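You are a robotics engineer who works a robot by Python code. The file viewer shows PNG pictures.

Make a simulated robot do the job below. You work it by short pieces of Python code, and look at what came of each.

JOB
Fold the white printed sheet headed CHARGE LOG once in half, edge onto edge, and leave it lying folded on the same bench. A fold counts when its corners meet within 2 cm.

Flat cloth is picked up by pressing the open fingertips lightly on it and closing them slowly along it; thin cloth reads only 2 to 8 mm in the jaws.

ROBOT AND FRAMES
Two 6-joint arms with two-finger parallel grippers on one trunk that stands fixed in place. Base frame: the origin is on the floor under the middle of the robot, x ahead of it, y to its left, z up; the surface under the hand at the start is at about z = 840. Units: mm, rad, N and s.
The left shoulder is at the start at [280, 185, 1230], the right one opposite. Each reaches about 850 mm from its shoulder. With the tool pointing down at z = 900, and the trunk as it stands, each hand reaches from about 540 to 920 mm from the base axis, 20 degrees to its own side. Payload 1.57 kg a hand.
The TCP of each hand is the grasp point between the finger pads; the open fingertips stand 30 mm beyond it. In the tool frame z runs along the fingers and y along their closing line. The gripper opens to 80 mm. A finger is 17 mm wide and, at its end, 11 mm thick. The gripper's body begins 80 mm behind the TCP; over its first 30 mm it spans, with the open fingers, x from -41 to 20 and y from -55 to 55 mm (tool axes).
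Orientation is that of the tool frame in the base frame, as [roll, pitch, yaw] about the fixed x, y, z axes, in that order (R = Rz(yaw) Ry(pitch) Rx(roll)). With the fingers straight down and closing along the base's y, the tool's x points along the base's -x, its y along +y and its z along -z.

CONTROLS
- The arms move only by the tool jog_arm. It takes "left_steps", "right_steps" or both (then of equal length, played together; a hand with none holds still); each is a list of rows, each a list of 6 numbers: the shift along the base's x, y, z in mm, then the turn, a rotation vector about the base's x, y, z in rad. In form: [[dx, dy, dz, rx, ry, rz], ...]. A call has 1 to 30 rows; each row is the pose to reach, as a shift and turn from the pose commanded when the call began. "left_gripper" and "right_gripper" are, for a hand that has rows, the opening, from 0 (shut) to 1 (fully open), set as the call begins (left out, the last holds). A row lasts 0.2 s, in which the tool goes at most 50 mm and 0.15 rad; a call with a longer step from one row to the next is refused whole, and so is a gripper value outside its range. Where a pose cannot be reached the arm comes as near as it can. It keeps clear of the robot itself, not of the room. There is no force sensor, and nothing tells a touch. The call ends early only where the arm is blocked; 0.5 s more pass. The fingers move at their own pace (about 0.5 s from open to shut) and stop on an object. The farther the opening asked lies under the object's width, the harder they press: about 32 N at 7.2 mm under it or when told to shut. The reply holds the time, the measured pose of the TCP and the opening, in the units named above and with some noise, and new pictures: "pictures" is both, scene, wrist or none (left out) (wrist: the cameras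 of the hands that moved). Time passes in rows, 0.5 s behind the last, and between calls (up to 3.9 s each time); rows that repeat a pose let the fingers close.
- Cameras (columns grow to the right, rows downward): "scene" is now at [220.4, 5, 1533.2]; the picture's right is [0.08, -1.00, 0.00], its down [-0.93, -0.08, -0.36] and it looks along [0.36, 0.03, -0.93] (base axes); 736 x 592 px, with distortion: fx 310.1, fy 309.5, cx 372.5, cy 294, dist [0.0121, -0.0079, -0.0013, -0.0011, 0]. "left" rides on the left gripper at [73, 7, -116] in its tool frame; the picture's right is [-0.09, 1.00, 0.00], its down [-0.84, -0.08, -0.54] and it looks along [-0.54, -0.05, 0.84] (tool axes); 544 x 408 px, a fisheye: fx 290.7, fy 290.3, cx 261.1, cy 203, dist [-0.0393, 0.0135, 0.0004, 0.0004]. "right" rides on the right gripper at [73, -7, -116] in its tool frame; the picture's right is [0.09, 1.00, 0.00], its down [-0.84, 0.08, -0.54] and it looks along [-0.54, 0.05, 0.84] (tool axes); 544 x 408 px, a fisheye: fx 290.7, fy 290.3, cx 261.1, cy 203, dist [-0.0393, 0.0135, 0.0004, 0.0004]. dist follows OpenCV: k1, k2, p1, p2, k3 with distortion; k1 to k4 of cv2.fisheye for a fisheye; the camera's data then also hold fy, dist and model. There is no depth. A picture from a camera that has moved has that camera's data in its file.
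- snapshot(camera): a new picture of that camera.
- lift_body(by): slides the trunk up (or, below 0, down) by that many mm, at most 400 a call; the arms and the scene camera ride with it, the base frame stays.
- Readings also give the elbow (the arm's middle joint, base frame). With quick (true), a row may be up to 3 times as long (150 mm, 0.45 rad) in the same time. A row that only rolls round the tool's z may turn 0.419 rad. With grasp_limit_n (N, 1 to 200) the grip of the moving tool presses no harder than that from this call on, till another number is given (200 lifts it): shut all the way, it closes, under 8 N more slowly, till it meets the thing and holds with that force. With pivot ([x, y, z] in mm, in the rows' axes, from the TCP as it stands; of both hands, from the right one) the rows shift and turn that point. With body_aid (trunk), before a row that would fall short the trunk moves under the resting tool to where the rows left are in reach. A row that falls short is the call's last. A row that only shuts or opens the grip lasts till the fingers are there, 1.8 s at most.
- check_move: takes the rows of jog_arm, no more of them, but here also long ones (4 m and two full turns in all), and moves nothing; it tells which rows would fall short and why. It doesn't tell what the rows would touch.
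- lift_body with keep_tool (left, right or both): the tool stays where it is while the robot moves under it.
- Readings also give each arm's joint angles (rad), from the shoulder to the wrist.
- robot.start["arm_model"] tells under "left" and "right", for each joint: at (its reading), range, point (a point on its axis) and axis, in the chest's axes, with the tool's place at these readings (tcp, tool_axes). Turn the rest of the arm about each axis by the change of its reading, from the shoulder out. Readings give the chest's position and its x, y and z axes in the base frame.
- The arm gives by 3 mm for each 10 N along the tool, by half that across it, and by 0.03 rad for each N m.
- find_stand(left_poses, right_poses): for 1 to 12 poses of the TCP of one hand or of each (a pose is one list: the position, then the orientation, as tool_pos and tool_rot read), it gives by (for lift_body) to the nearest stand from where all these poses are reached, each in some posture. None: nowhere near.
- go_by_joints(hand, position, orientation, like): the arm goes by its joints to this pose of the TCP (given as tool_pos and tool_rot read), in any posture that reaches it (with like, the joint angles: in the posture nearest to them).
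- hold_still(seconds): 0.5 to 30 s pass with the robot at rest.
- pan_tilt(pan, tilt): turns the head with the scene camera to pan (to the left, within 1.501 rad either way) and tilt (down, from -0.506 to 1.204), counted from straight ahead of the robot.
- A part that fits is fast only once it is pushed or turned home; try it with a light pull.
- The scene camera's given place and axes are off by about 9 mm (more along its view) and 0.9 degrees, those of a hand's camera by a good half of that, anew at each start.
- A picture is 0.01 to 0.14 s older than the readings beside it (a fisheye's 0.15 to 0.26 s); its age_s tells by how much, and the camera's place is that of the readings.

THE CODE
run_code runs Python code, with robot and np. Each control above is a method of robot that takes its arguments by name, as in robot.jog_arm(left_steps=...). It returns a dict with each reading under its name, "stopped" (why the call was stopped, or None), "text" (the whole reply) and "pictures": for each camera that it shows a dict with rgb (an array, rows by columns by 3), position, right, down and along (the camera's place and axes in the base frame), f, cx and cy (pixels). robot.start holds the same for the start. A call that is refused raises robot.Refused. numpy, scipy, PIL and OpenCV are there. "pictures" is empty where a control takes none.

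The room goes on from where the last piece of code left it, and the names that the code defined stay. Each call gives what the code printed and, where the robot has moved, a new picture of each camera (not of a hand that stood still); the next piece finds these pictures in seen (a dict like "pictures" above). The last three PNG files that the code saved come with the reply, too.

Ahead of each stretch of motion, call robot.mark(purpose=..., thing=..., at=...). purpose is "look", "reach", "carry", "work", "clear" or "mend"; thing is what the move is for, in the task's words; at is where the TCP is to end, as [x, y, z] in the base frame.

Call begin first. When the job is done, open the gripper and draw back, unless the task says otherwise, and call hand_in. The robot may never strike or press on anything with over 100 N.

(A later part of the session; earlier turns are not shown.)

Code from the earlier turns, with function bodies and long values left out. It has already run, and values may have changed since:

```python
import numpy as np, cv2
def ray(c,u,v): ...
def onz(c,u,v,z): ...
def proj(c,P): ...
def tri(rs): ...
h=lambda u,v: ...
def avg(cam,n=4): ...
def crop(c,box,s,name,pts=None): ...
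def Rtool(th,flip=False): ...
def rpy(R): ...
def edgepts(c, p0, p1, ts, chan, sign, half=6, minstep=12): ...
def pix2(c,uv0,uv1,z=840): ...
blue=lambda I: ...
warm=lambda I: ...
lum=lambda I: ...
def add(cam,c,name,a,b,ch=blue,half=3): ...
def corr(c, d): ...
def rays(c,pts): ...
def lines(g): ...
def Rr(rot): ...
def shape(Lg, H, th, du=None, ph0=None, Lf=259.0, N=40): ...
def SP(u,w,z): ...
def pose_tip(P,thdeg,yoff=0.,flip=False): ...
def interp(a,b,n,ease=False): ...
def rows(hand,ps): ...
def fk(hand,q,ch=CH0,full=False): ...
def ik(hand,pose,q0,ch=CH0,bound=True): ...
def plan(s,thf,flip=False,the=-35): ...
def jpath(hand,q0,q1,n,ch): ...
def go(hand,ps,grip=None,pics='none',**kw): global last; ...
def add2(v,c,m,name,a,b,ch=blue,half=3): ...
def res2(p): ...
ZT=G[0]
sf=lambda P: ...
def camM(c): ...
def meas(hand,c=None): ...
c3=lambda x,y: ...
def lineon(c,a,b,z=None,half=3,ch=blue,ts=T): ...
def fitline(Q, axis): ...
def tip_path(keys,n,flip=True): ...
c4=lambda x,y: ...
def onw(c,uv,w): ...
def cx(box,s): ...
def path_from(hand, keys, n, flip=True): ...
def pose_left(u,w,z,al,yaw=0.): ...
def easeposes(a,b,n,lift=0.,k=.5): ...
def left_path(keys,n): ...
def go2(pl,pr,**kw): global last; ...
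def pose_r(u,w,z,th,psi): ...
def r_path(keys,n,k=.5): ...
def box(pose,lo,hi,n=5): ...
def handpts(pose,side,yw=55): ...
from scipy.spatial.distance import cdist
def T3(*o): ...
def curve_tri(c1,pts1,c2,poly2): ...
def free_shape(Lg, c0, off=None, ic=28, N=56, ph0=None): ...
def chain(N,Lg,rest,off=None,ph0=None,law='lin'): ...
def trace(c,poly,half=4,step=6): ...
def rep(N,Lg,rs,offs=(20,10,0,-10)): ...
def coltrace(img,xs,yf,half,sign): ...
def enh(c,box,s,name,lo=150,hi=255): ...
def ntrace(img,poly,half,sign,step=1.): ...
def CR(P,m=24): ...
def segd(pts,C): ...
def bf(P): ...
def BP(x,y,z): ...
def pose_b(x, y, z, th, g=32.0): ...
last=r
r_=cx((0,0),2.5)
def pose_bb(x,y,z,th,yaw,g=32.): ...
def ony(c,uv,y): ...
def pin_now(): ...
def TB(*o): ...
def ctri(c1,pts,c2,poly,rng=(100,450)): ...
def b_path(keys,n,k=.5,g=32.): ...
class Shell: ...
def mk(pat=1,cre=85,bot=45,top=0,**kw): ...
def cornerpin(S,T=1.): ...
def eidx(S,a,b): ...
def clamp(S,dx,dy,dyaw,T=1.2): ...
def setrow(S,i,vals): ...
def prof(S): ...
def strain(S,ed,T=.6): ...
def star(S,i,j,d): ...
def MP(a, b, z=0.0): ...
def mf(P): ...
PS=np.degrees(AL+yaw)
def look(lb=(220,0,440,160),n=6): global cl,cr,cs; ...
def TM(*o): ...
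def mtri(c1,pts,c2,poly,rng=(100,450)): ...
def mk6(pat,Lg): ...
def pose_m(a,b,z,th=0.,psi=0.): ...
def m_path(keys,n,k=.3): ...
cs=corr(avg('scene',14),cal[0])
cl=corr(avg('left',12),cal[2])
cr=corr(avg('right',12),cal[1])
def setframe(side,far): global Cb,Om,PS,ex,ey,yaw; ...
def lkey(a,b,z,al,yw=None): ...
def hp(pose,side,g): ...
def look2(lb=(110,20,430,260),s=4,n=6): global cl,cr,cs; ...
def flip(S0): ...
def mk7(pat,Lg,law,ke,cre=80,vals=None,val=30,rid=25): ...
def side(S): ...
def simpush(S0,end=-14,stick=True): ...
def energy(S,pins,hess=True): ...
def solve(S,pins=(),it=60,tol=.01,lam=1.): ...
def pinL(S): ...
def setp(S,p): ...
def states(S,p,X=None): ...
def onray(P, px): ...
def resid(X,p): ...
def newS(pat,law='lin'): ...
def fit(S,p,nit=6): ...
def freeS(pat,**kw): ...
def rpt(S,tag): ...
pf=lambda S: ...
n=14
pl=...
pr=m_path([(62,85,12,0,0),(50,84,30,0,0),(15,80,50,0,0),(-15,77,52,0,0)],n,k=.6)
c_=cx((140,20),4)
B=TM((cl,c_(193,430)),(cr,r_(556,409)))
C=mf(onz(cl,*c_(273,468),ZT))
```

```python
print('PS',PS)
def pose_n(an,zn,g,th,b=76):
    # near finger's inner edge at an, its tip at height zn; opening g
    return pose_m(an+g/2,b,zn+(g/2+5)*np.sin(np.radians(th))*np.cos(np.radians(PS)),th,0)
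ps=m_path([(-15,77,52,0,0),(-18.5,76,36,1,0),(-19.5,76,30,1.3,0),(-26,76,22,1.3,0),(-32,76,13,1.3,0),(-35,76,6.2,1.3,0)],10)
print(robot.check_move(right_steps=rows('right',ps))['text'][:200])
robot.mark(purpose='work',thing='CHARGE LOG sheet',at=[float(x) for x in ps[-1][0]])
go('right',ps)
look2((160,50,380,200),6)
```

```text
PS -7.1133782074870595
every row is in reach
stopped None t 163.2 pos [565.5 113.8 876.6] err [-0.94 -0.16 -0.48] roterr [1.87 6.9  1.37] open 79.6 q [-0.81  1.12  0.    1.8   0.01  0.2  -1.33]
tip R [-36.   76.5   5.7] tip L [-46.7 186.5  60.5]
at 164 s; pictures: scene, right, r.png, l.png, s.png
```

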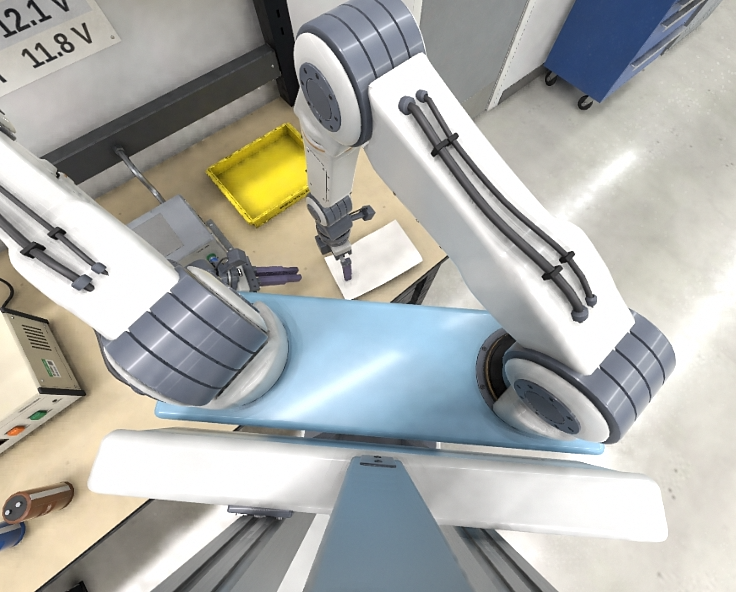

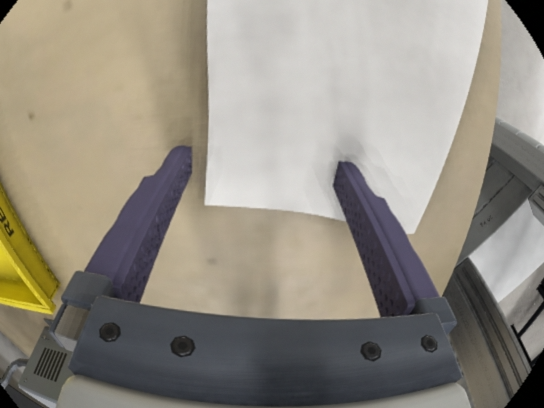

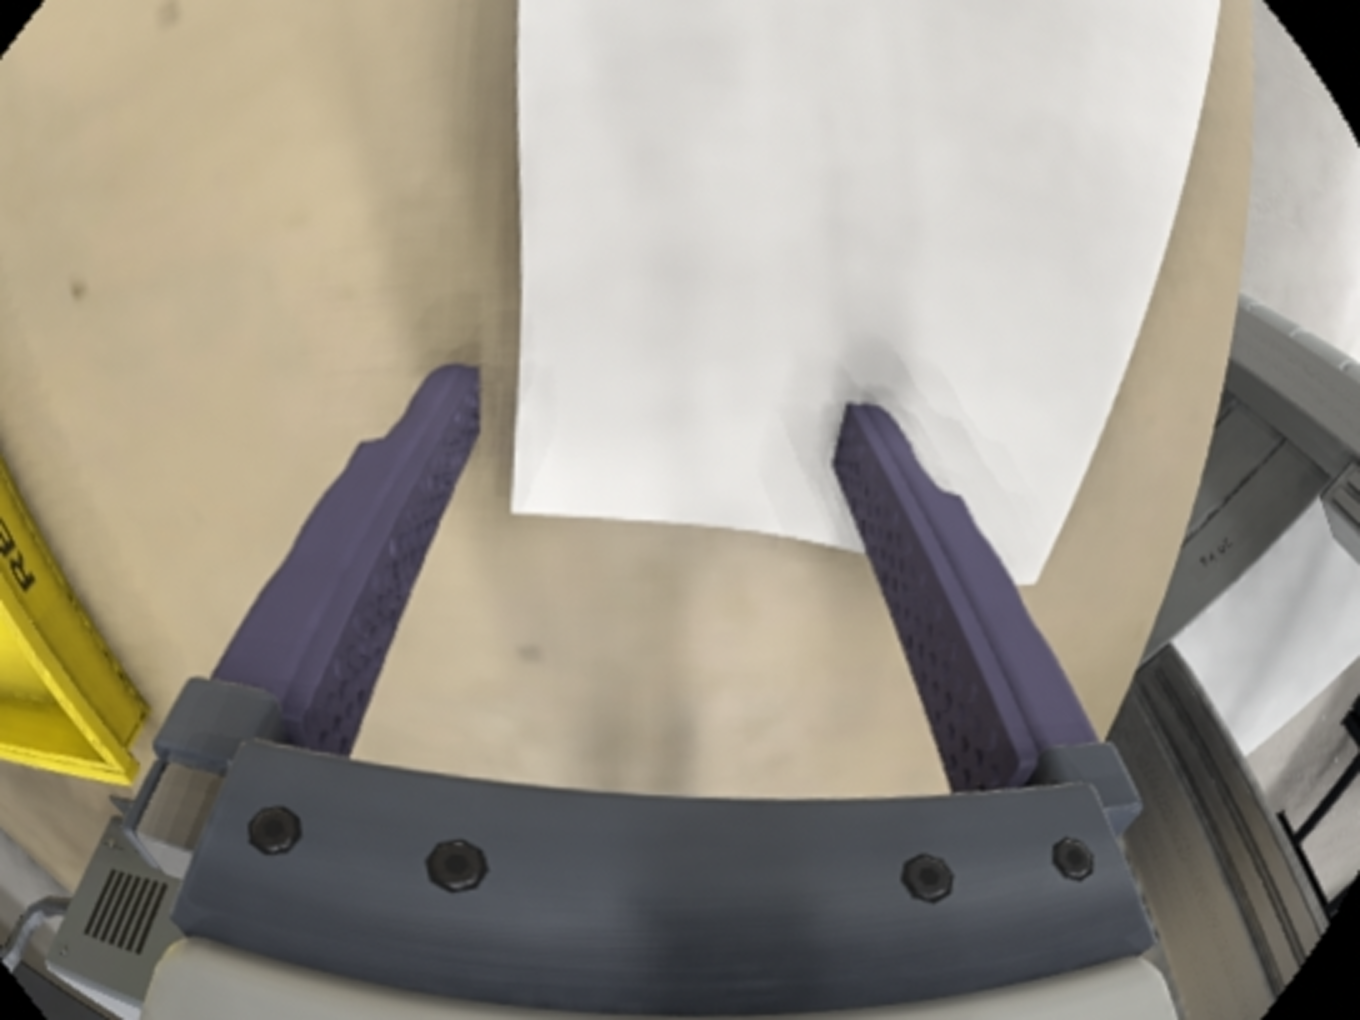

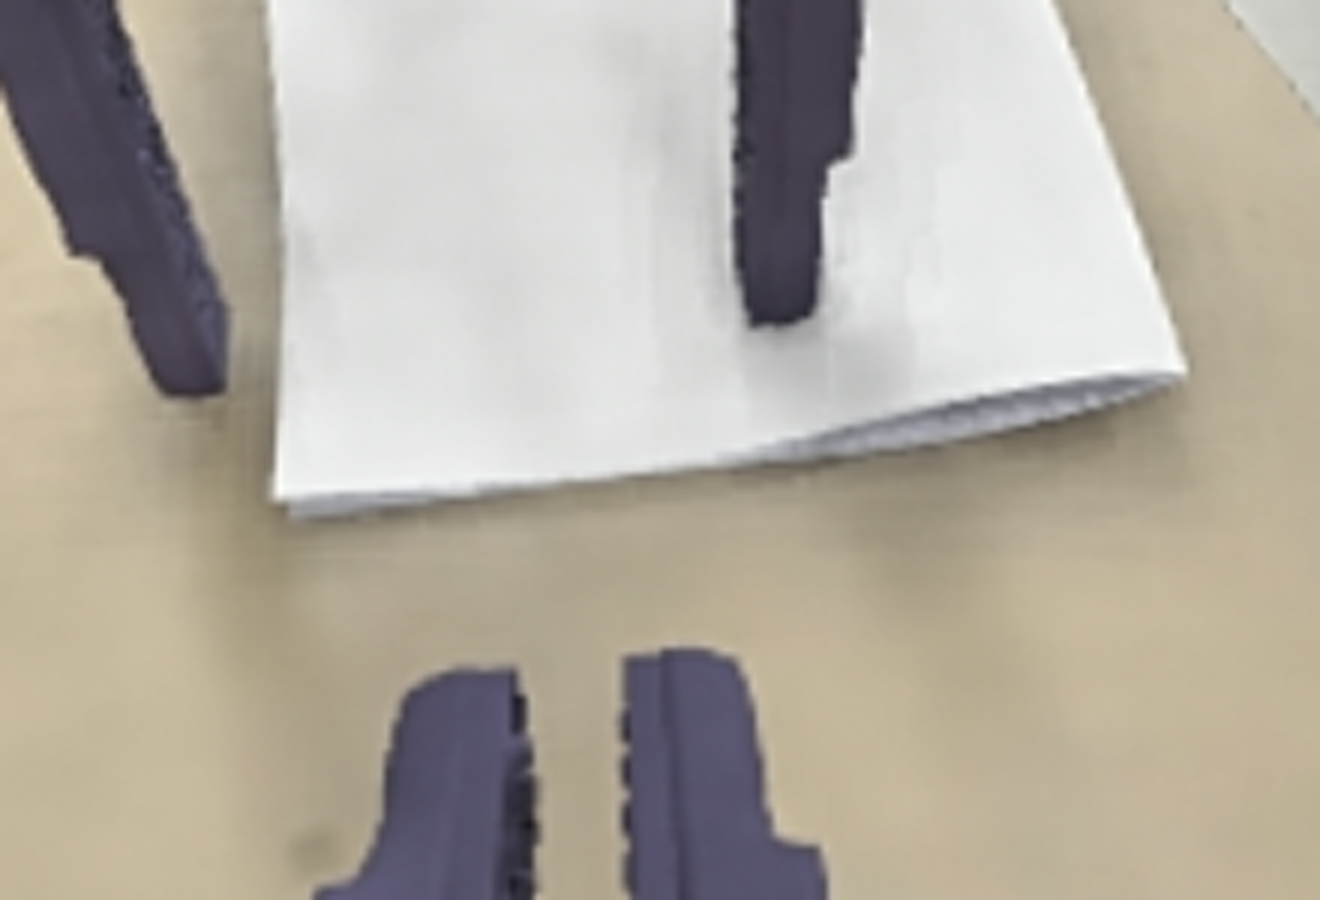

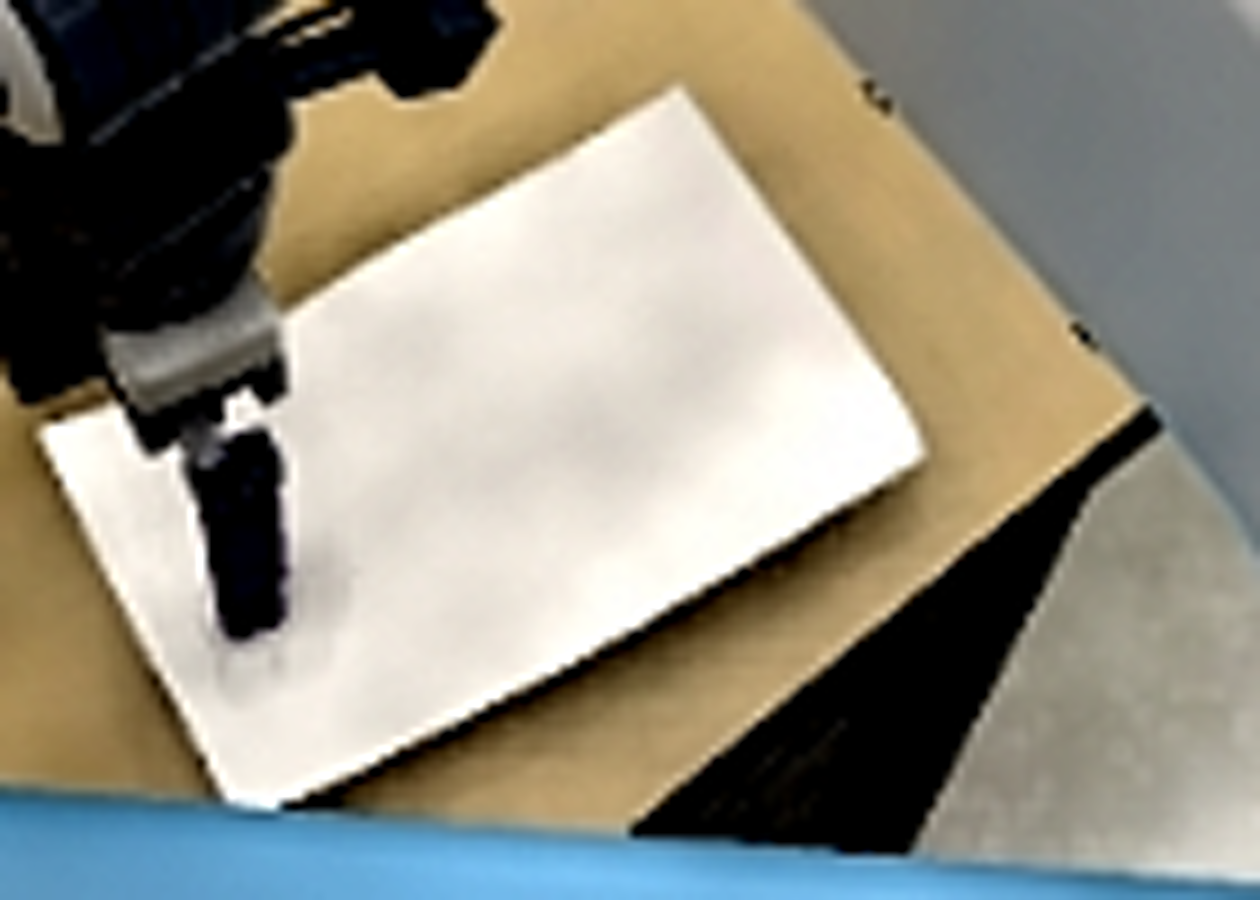

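```python
c_=cx((160,50),6)
print('B',TM((cl,c_(272,499)),(cr,r_(511,513))),'C',mf(onz(cl,*c_(290,518),ZT)).round(1),'crease',TM((cl,c_(1188,372)),(cr,r_(1033,584))))
AN=-75.3
def tips():
    p=np.array(last['right_tool_pos']); R=Rr(last['right_tool_rot']); g=last['right_opening']
    return [mf(p+R@[0,s*g/2,30.]).round(1).tolist() for s in (1,-1)]
print(tips())
go('right',[pose_n(AN,3,79.6,1.6),pose_n(AN,1.0,79.6,1.6)]); print(tips())
for g in (68,56):
    go('right',[pose_n(AN,1.0,g,1.6)],grip=g/80); print(tips())
look2((160,50,380,200),6)
```

```text
B (array([  0. , 107. ,   4.1]), [0.3, 0.3]) C [ -2.  108.2   0. ] crease (array([-137.4,  107.8,   13.8]), [0.5, 0.5])
[[-75.8, 76.5, 5.0], [3.8, 76.6, 6.4]]
stopped None t 164.6 pos [566.2 113.4 873.8] err [ 0.31 -0.2   0.68] roterr [0.73 1.76 5.33] open 79.6 q [-0.81  1.13  0.    1.8  -0.02  0.18 -1.29]
[[-75.2, 75.5, 1.9], [4.4, 75.9, 4.0]]
stopped None t 165.3 pos [559.8 111.3 873. ] err [-1.13  0.71  0.04] roterr [0.73 1.76 3.33] open 68.0 q [-0.81  1.13  0.    1.83 -0.02  0.16 -1.29]
[[-75.9, 77.1, 1.2], [-7.9, 77.4, 3.0]]
stopped None t 166.2 pos [555.6 107.9 872.3] err [-0.21  0.43 -0.49] roterr [0.73 1.76 3.33] open 56.0 q [-0.82  1.12  0.    1.85 -0.02  0.14 -1.28]
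[[-75.3, 76.4, 0.7], [-19.3, 76.6, 2.2]]
tip R [-47.3  76.5   1.4] tip L [-46.7 186.5  60.5]
at 166 s; pictures: scene, right, r.png, l.png, s.png
```

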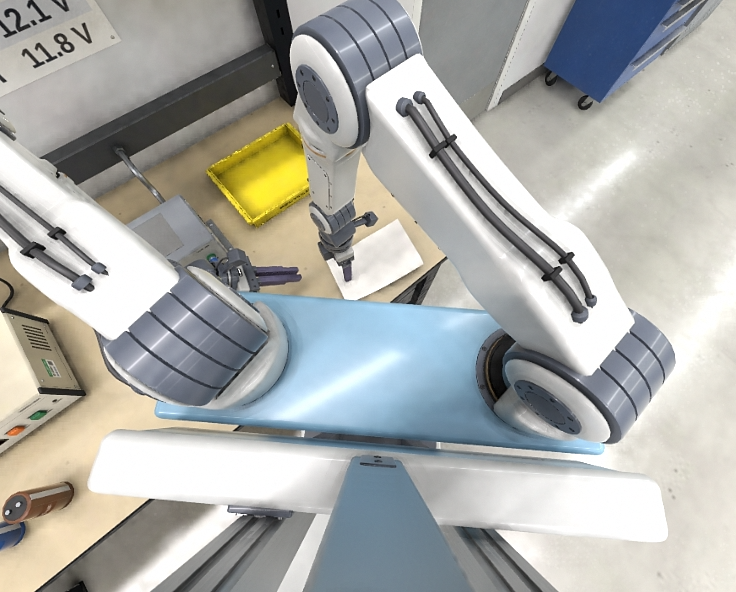

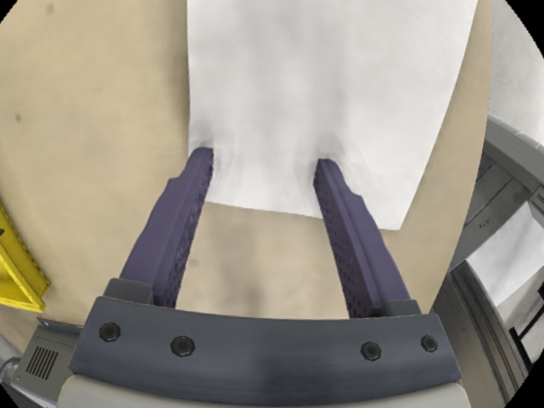

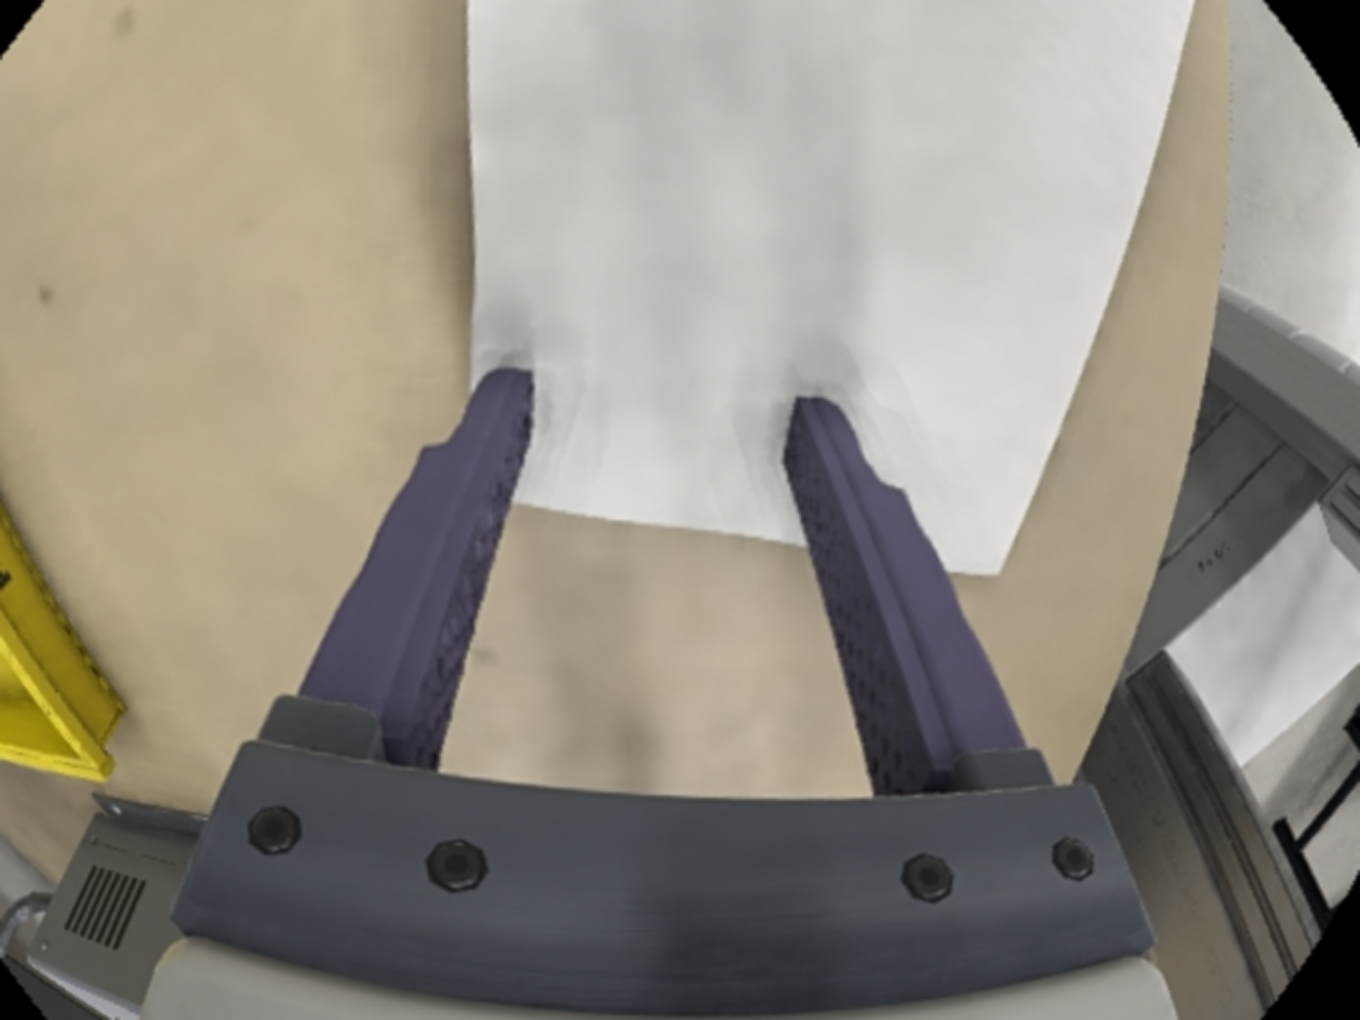

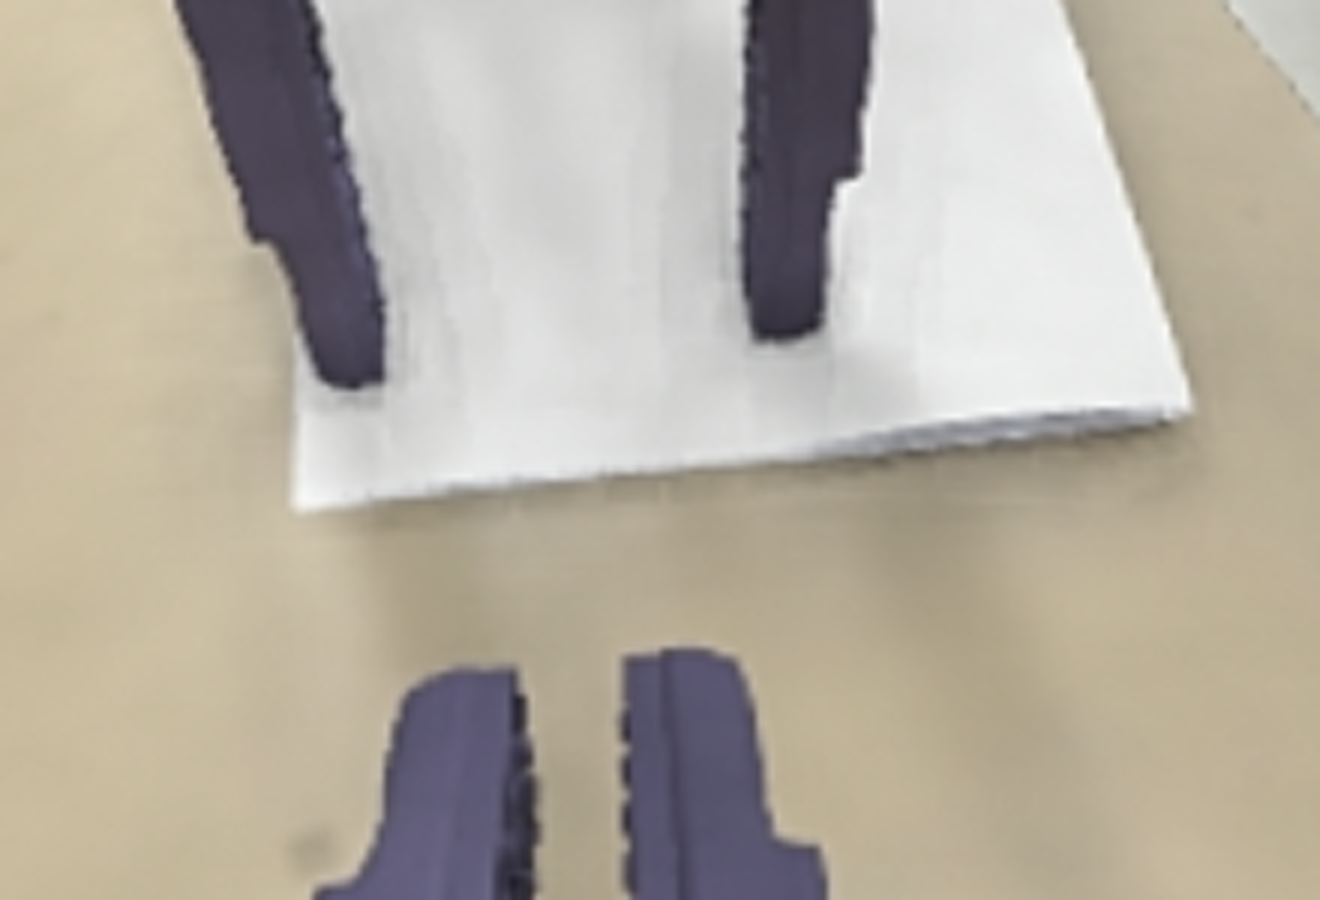

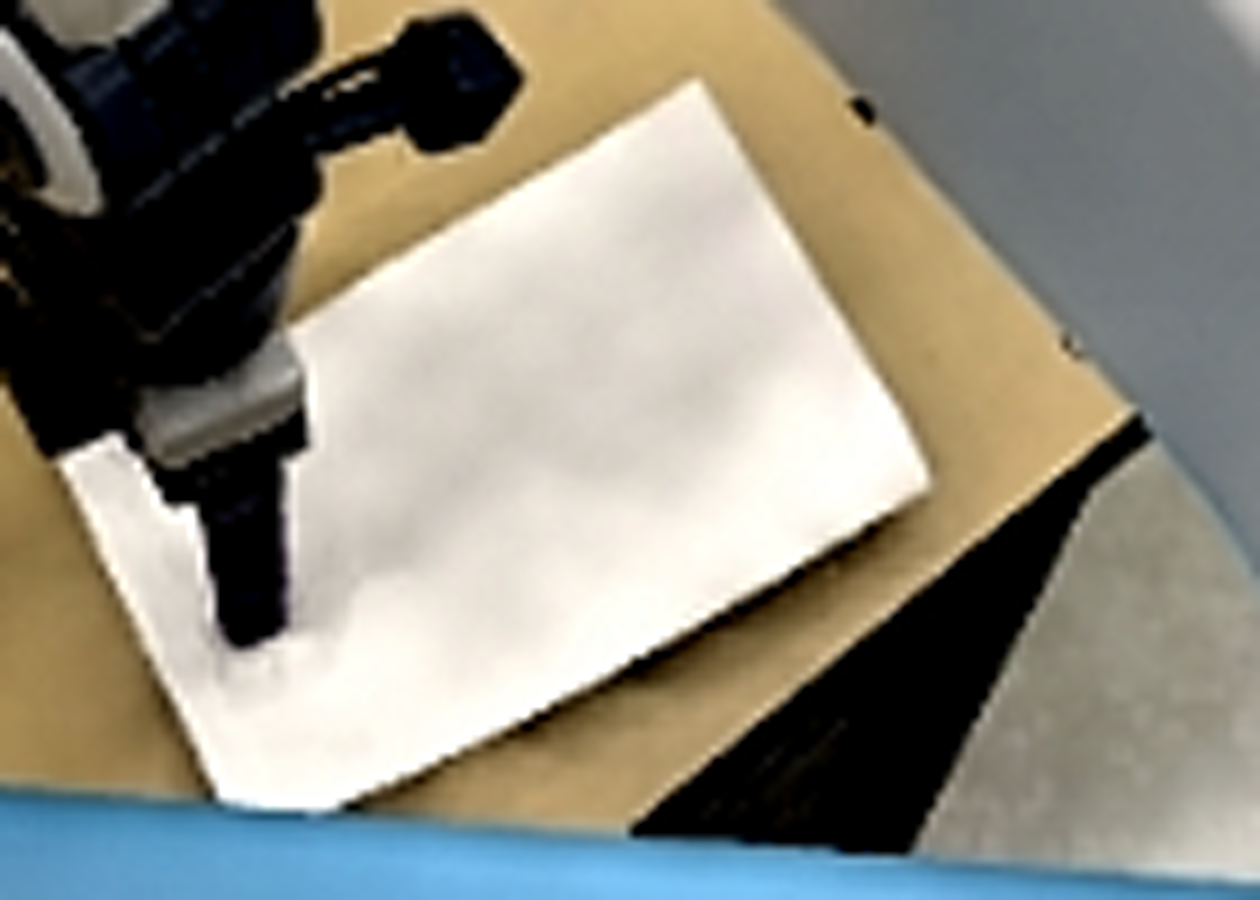

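```python
robot.mark(purpose='mend',thing='CHARGE LOG sheet',at=[float(x) for x in pose_n(AN,.3,66.5,.3)[0]])
go('right',[pose_n(AN,1.0,66.5,1.6),pose_n(AN,1.0,66.5,1.6),pose_n(AN,.2,66.5,.1)],grip=66.5/80); print(tips())
look2((160,50,380,200),6)
```

```text
stopped None t 167.4 pos [560.5 110.6 872.3] err [-0.41 -0.09  1.14] roterr [ 4.72 -0.47  2.37] open 66.8 q [-0.81  1.13  0.    1.8   0.01  0.2  -1.32]
[[-75.8, 76.2, 1.3], [-9.0, 76.3, 1.6]]
tip R [-42.4  76.3   1.4] tip L [-46.8 186.5  60.5]
at 168 s; pictures: scene, right, r.png, l.png, s.png
```

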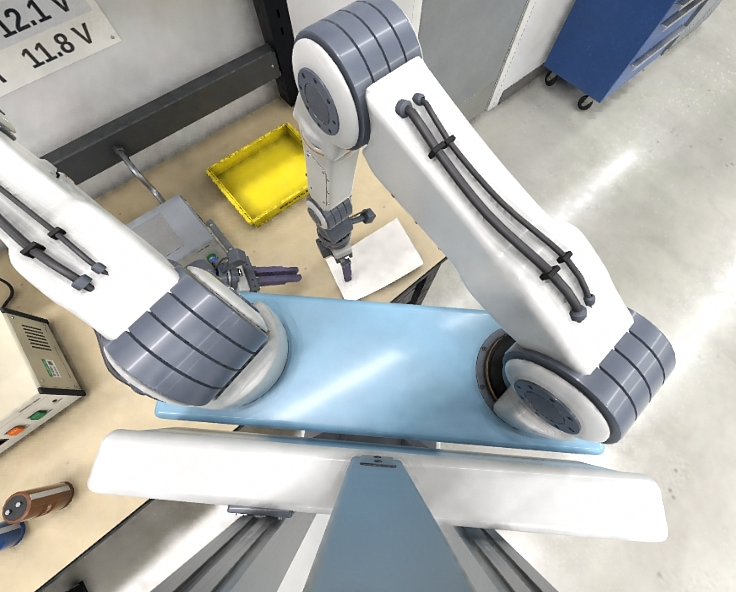

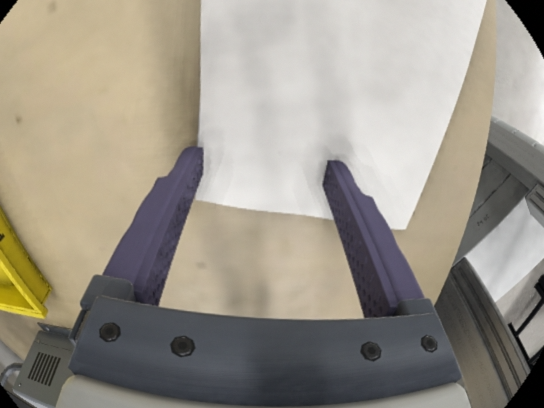

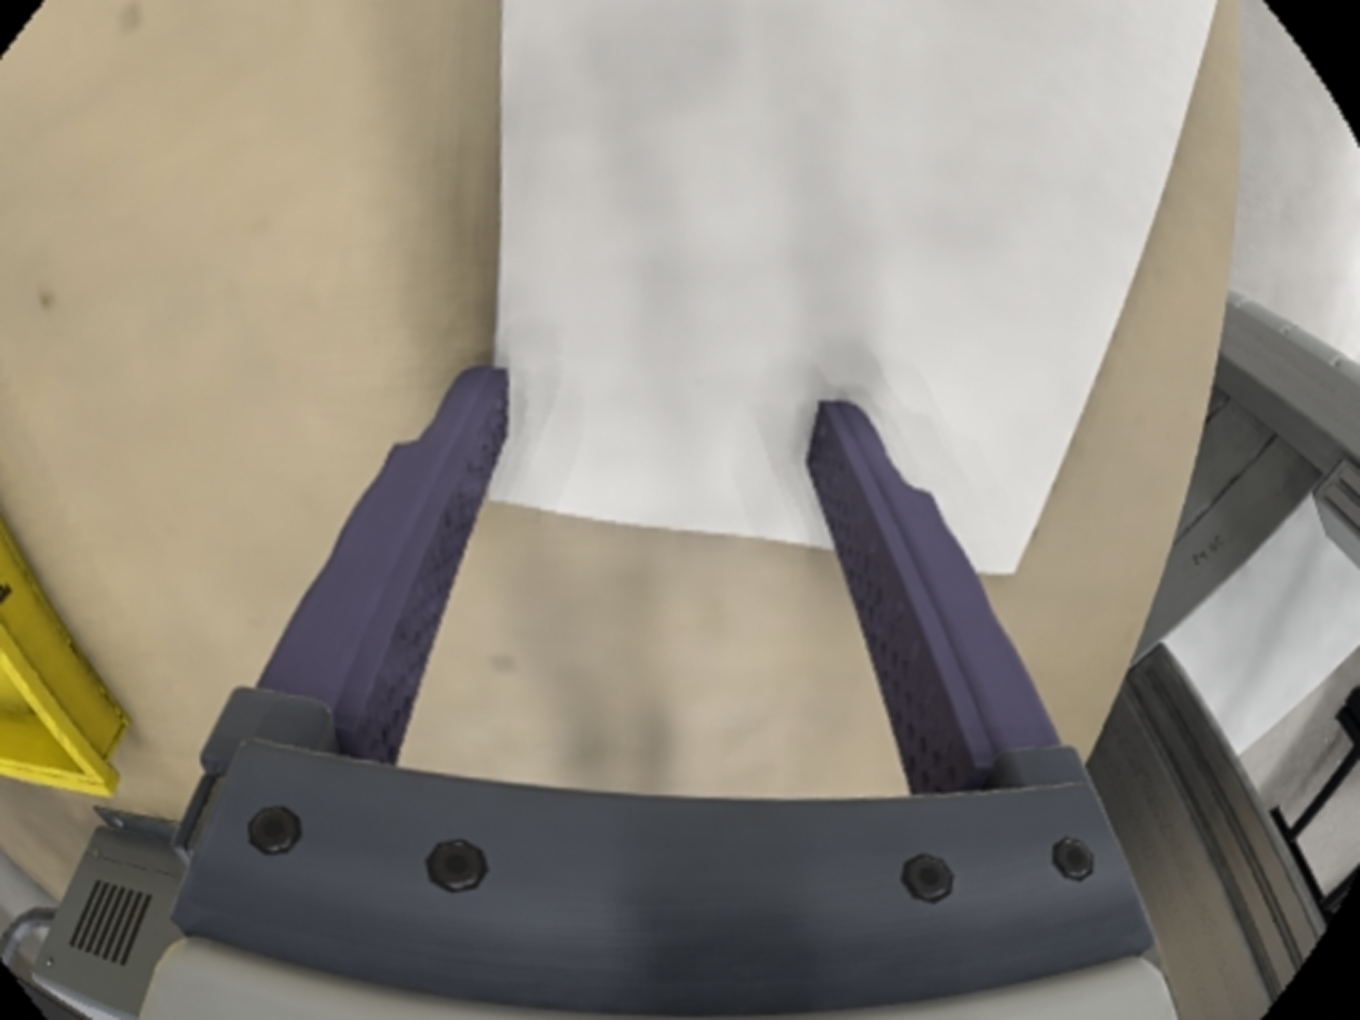

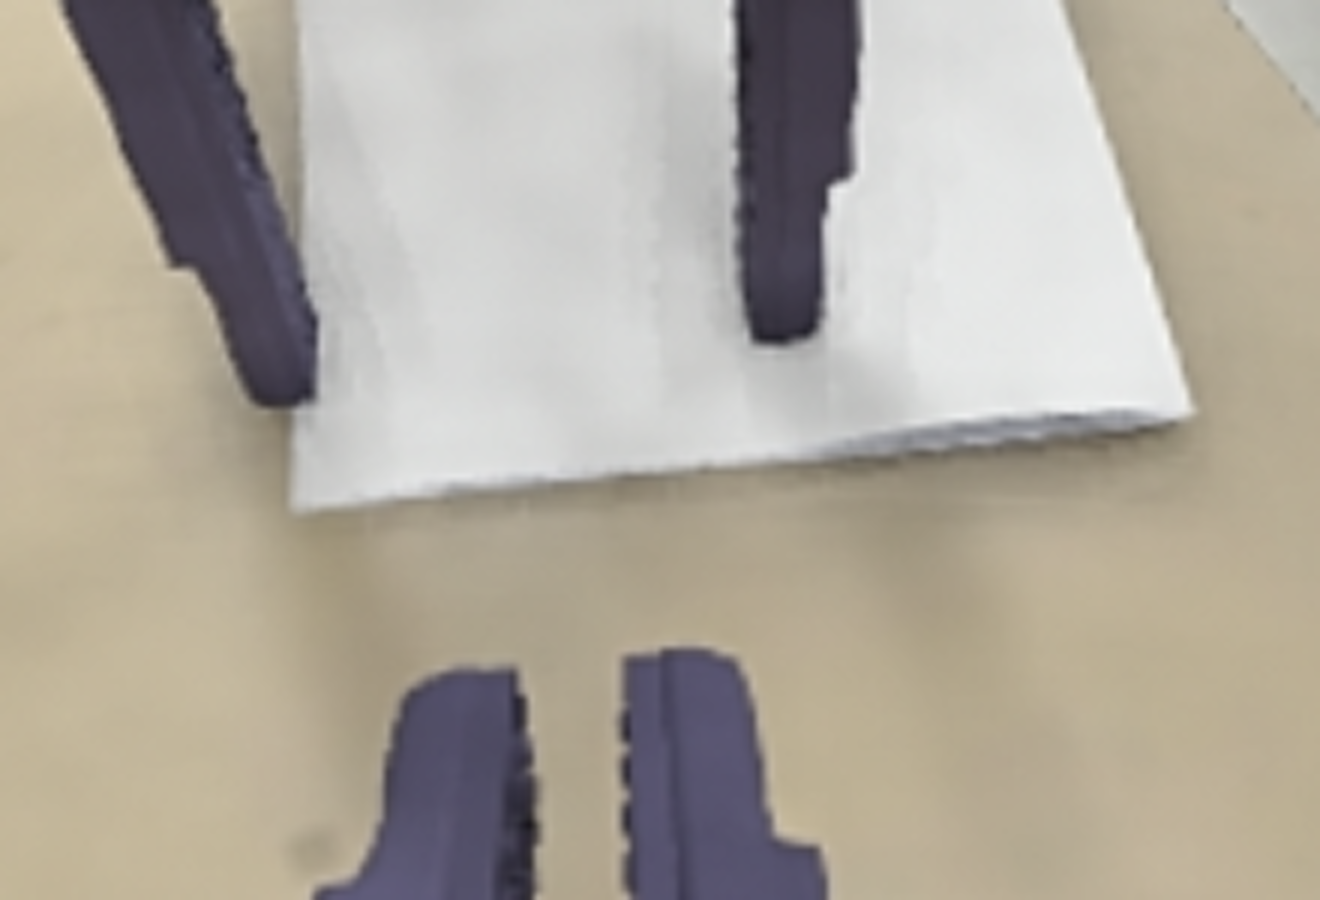

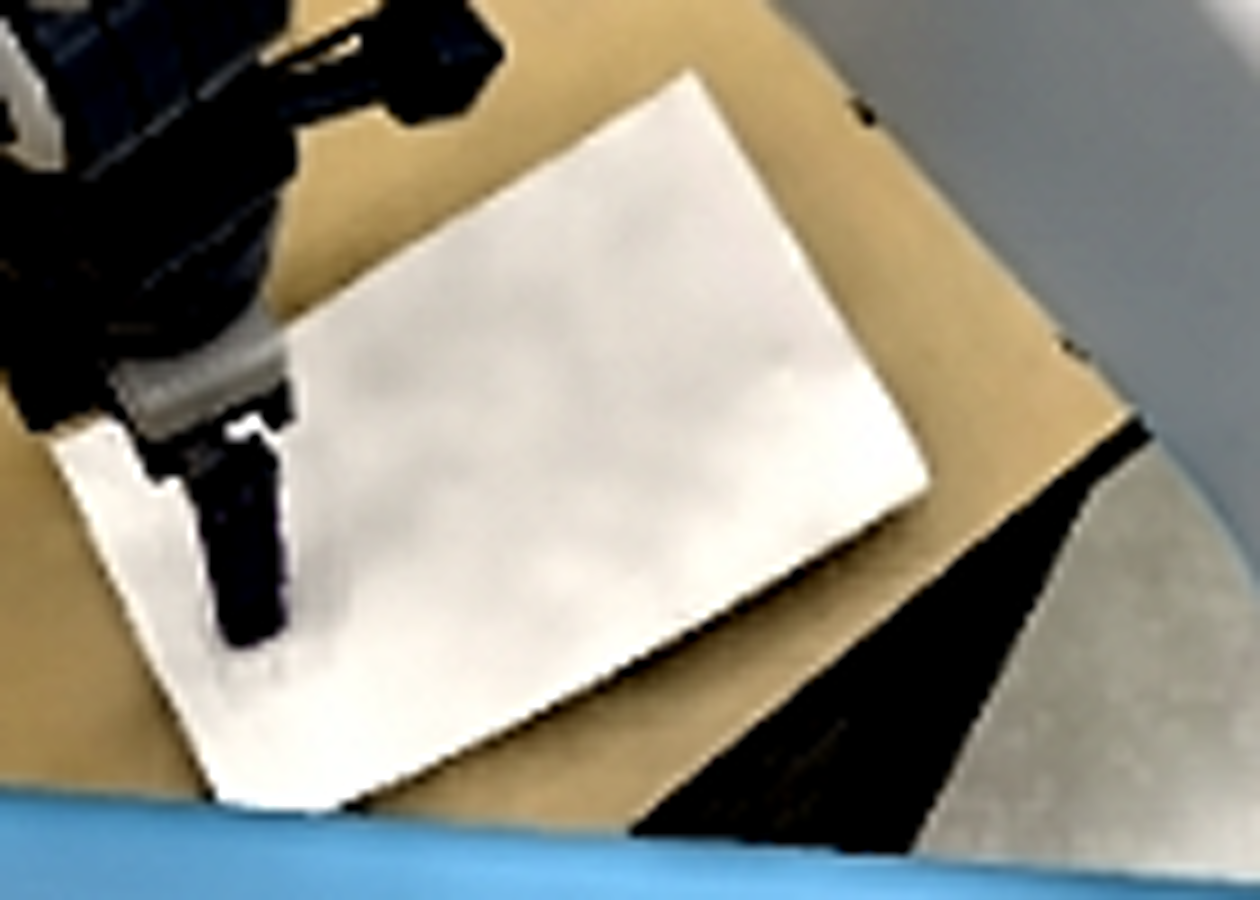

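```python
robot.mark(purpose='work',thing='CHARGE LOG sheet',at=[float(x) for x in pose_n(AN,0,28,.1)[0]])
go('right',[pose_n(AN,-.3,57,.1)],grip=57/80); print(tips())
look2((160,50,380,200),6)
```

```text
stopped None t 169.2 pos [556.4 107.5 871.6] err [-0.45 -0.72  0.95] roterr [3.68 1.24 2.37] open 56.4 q [-0.81  1.13  0.    1.82  0.02  0.18 -1.33]
[[-75.7, 75.7, 0.6], [-19.3, 75.8, 0.8]]
tip R [-47.5  75.7   0.7] tip L [-46.9 186.5  60.6]
at 170 s; pictures: scene, right, r.png, l.png, s.png
```

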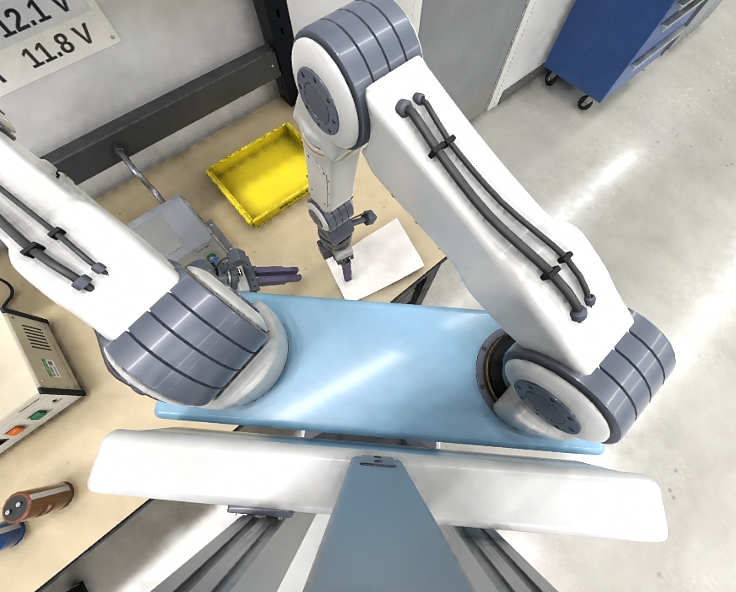

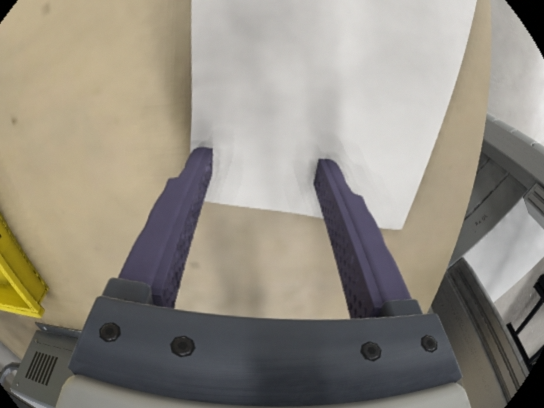

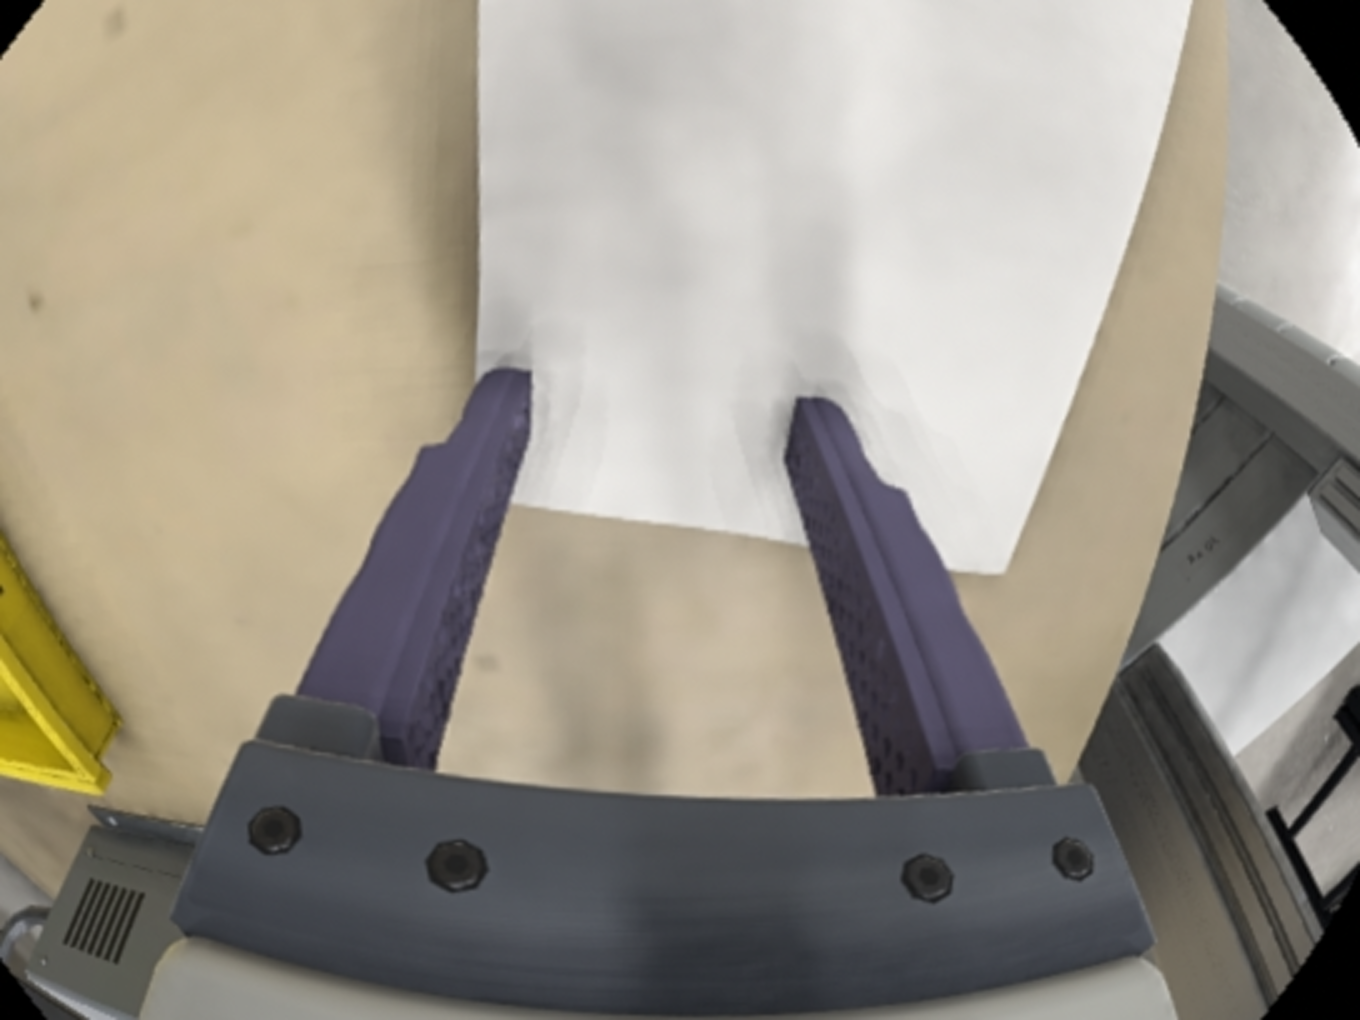

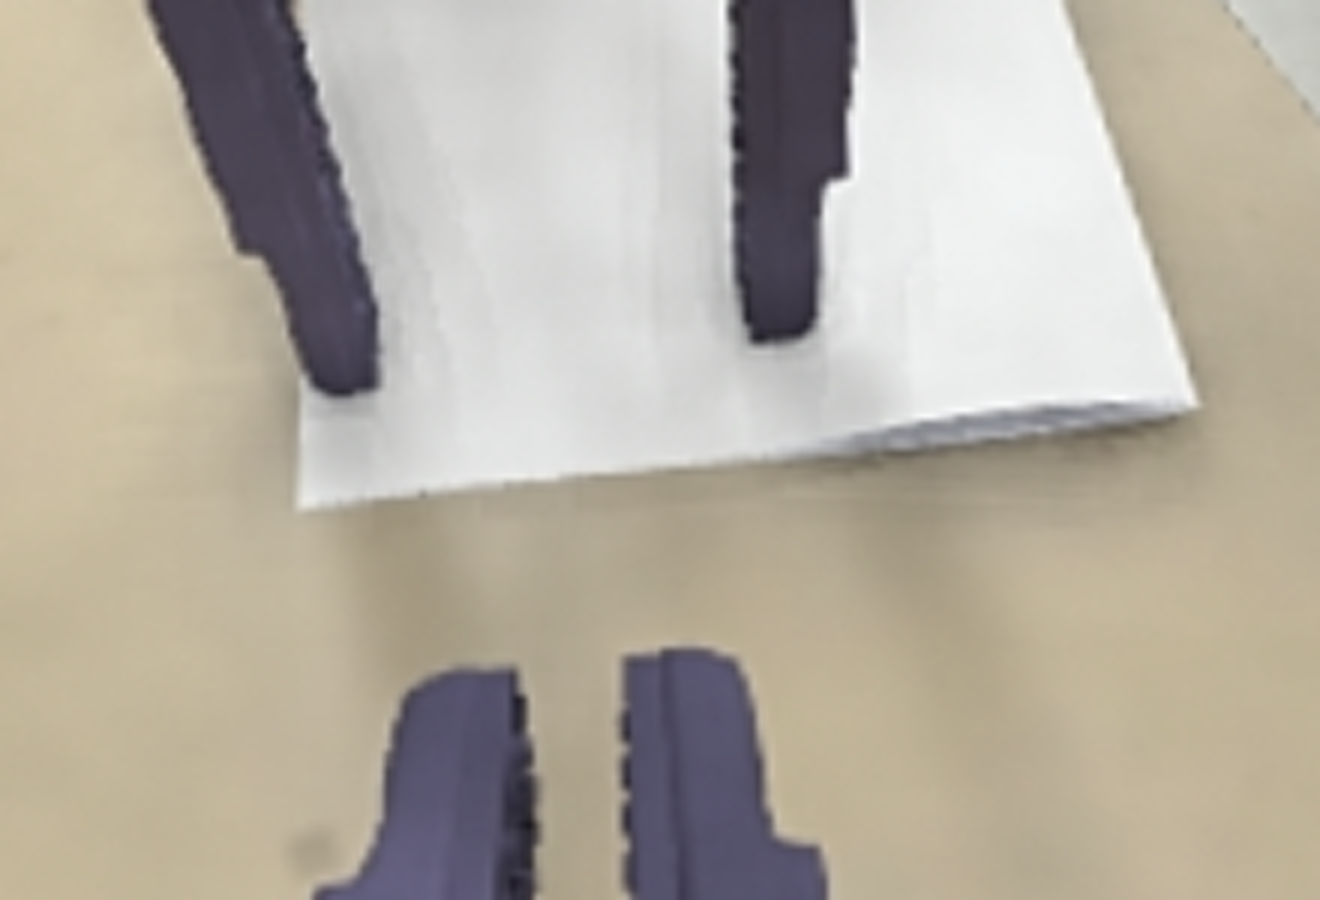

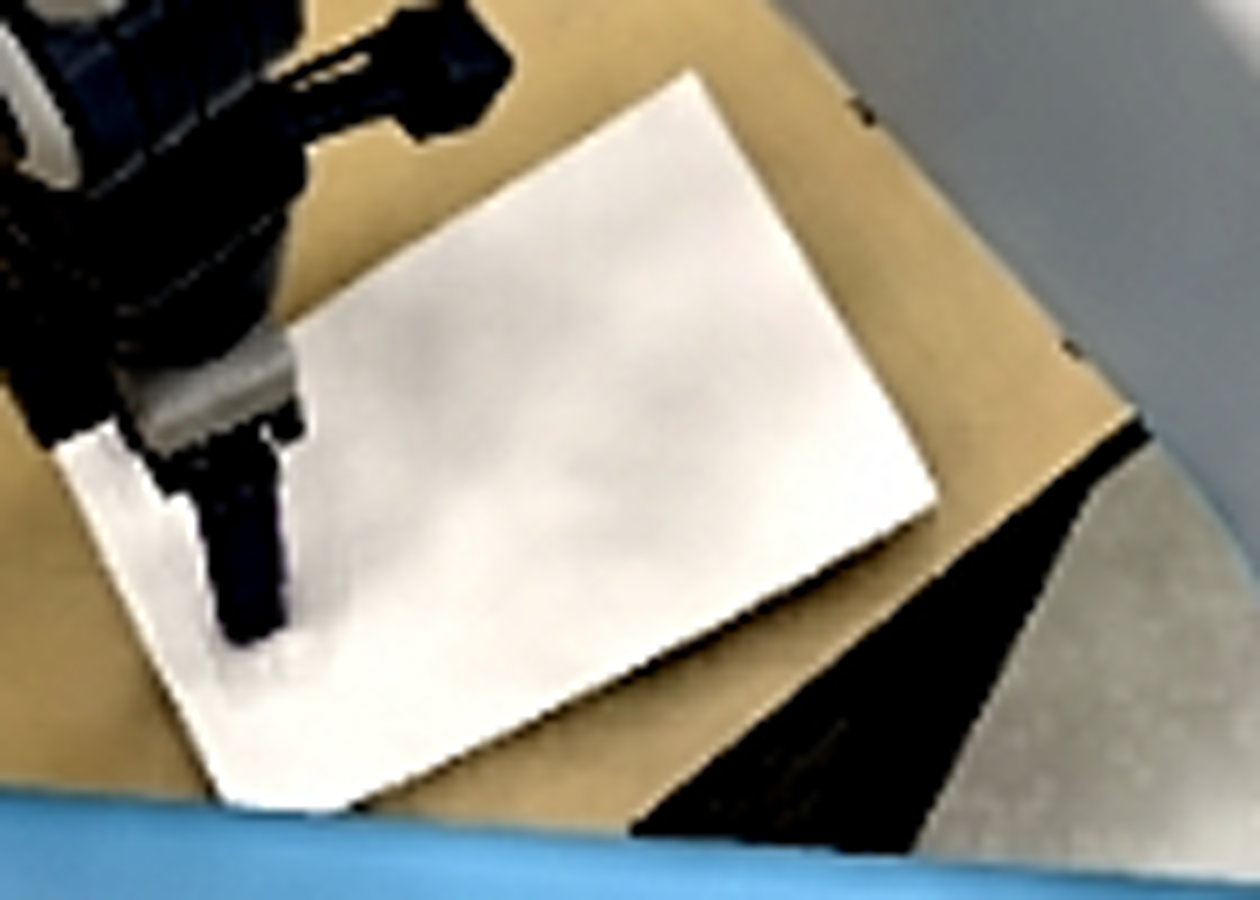

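```python
ps=m_path([(-47,76,0,.1,0),(-46.5,76,6,0,0),(-44,76,13,0,0),(-38,76,22,-1,0),(-31,76.5,32,-3,0),(-18,78,52,-8,0)],11)
print(robot.check_move(right_steps=rows('right',ps))['text'][:200])
robot.mark(purpose='mend',thing='CHARGE LOG sheet',at=[float(x) for x in ps[-1][0]])
go('right',ps)
look2((140,20,440,245),4)
```

```text
every row is in reach
stopped None t 172.1 pos [582.6 128.1 922.2] err [-1.13  0.58 -0.4 ] roterr [ 0.34  3.75 -1.87] open 56.2 q [-0.79  1.08  0.    1.6   0.04  0.59 -1.36]
tip R [-18.8  79.2  51.6] tip L [-46.8 186.5  60.5]
at 172 s; pictures: scene, right, r.png, l.png, s.png
```

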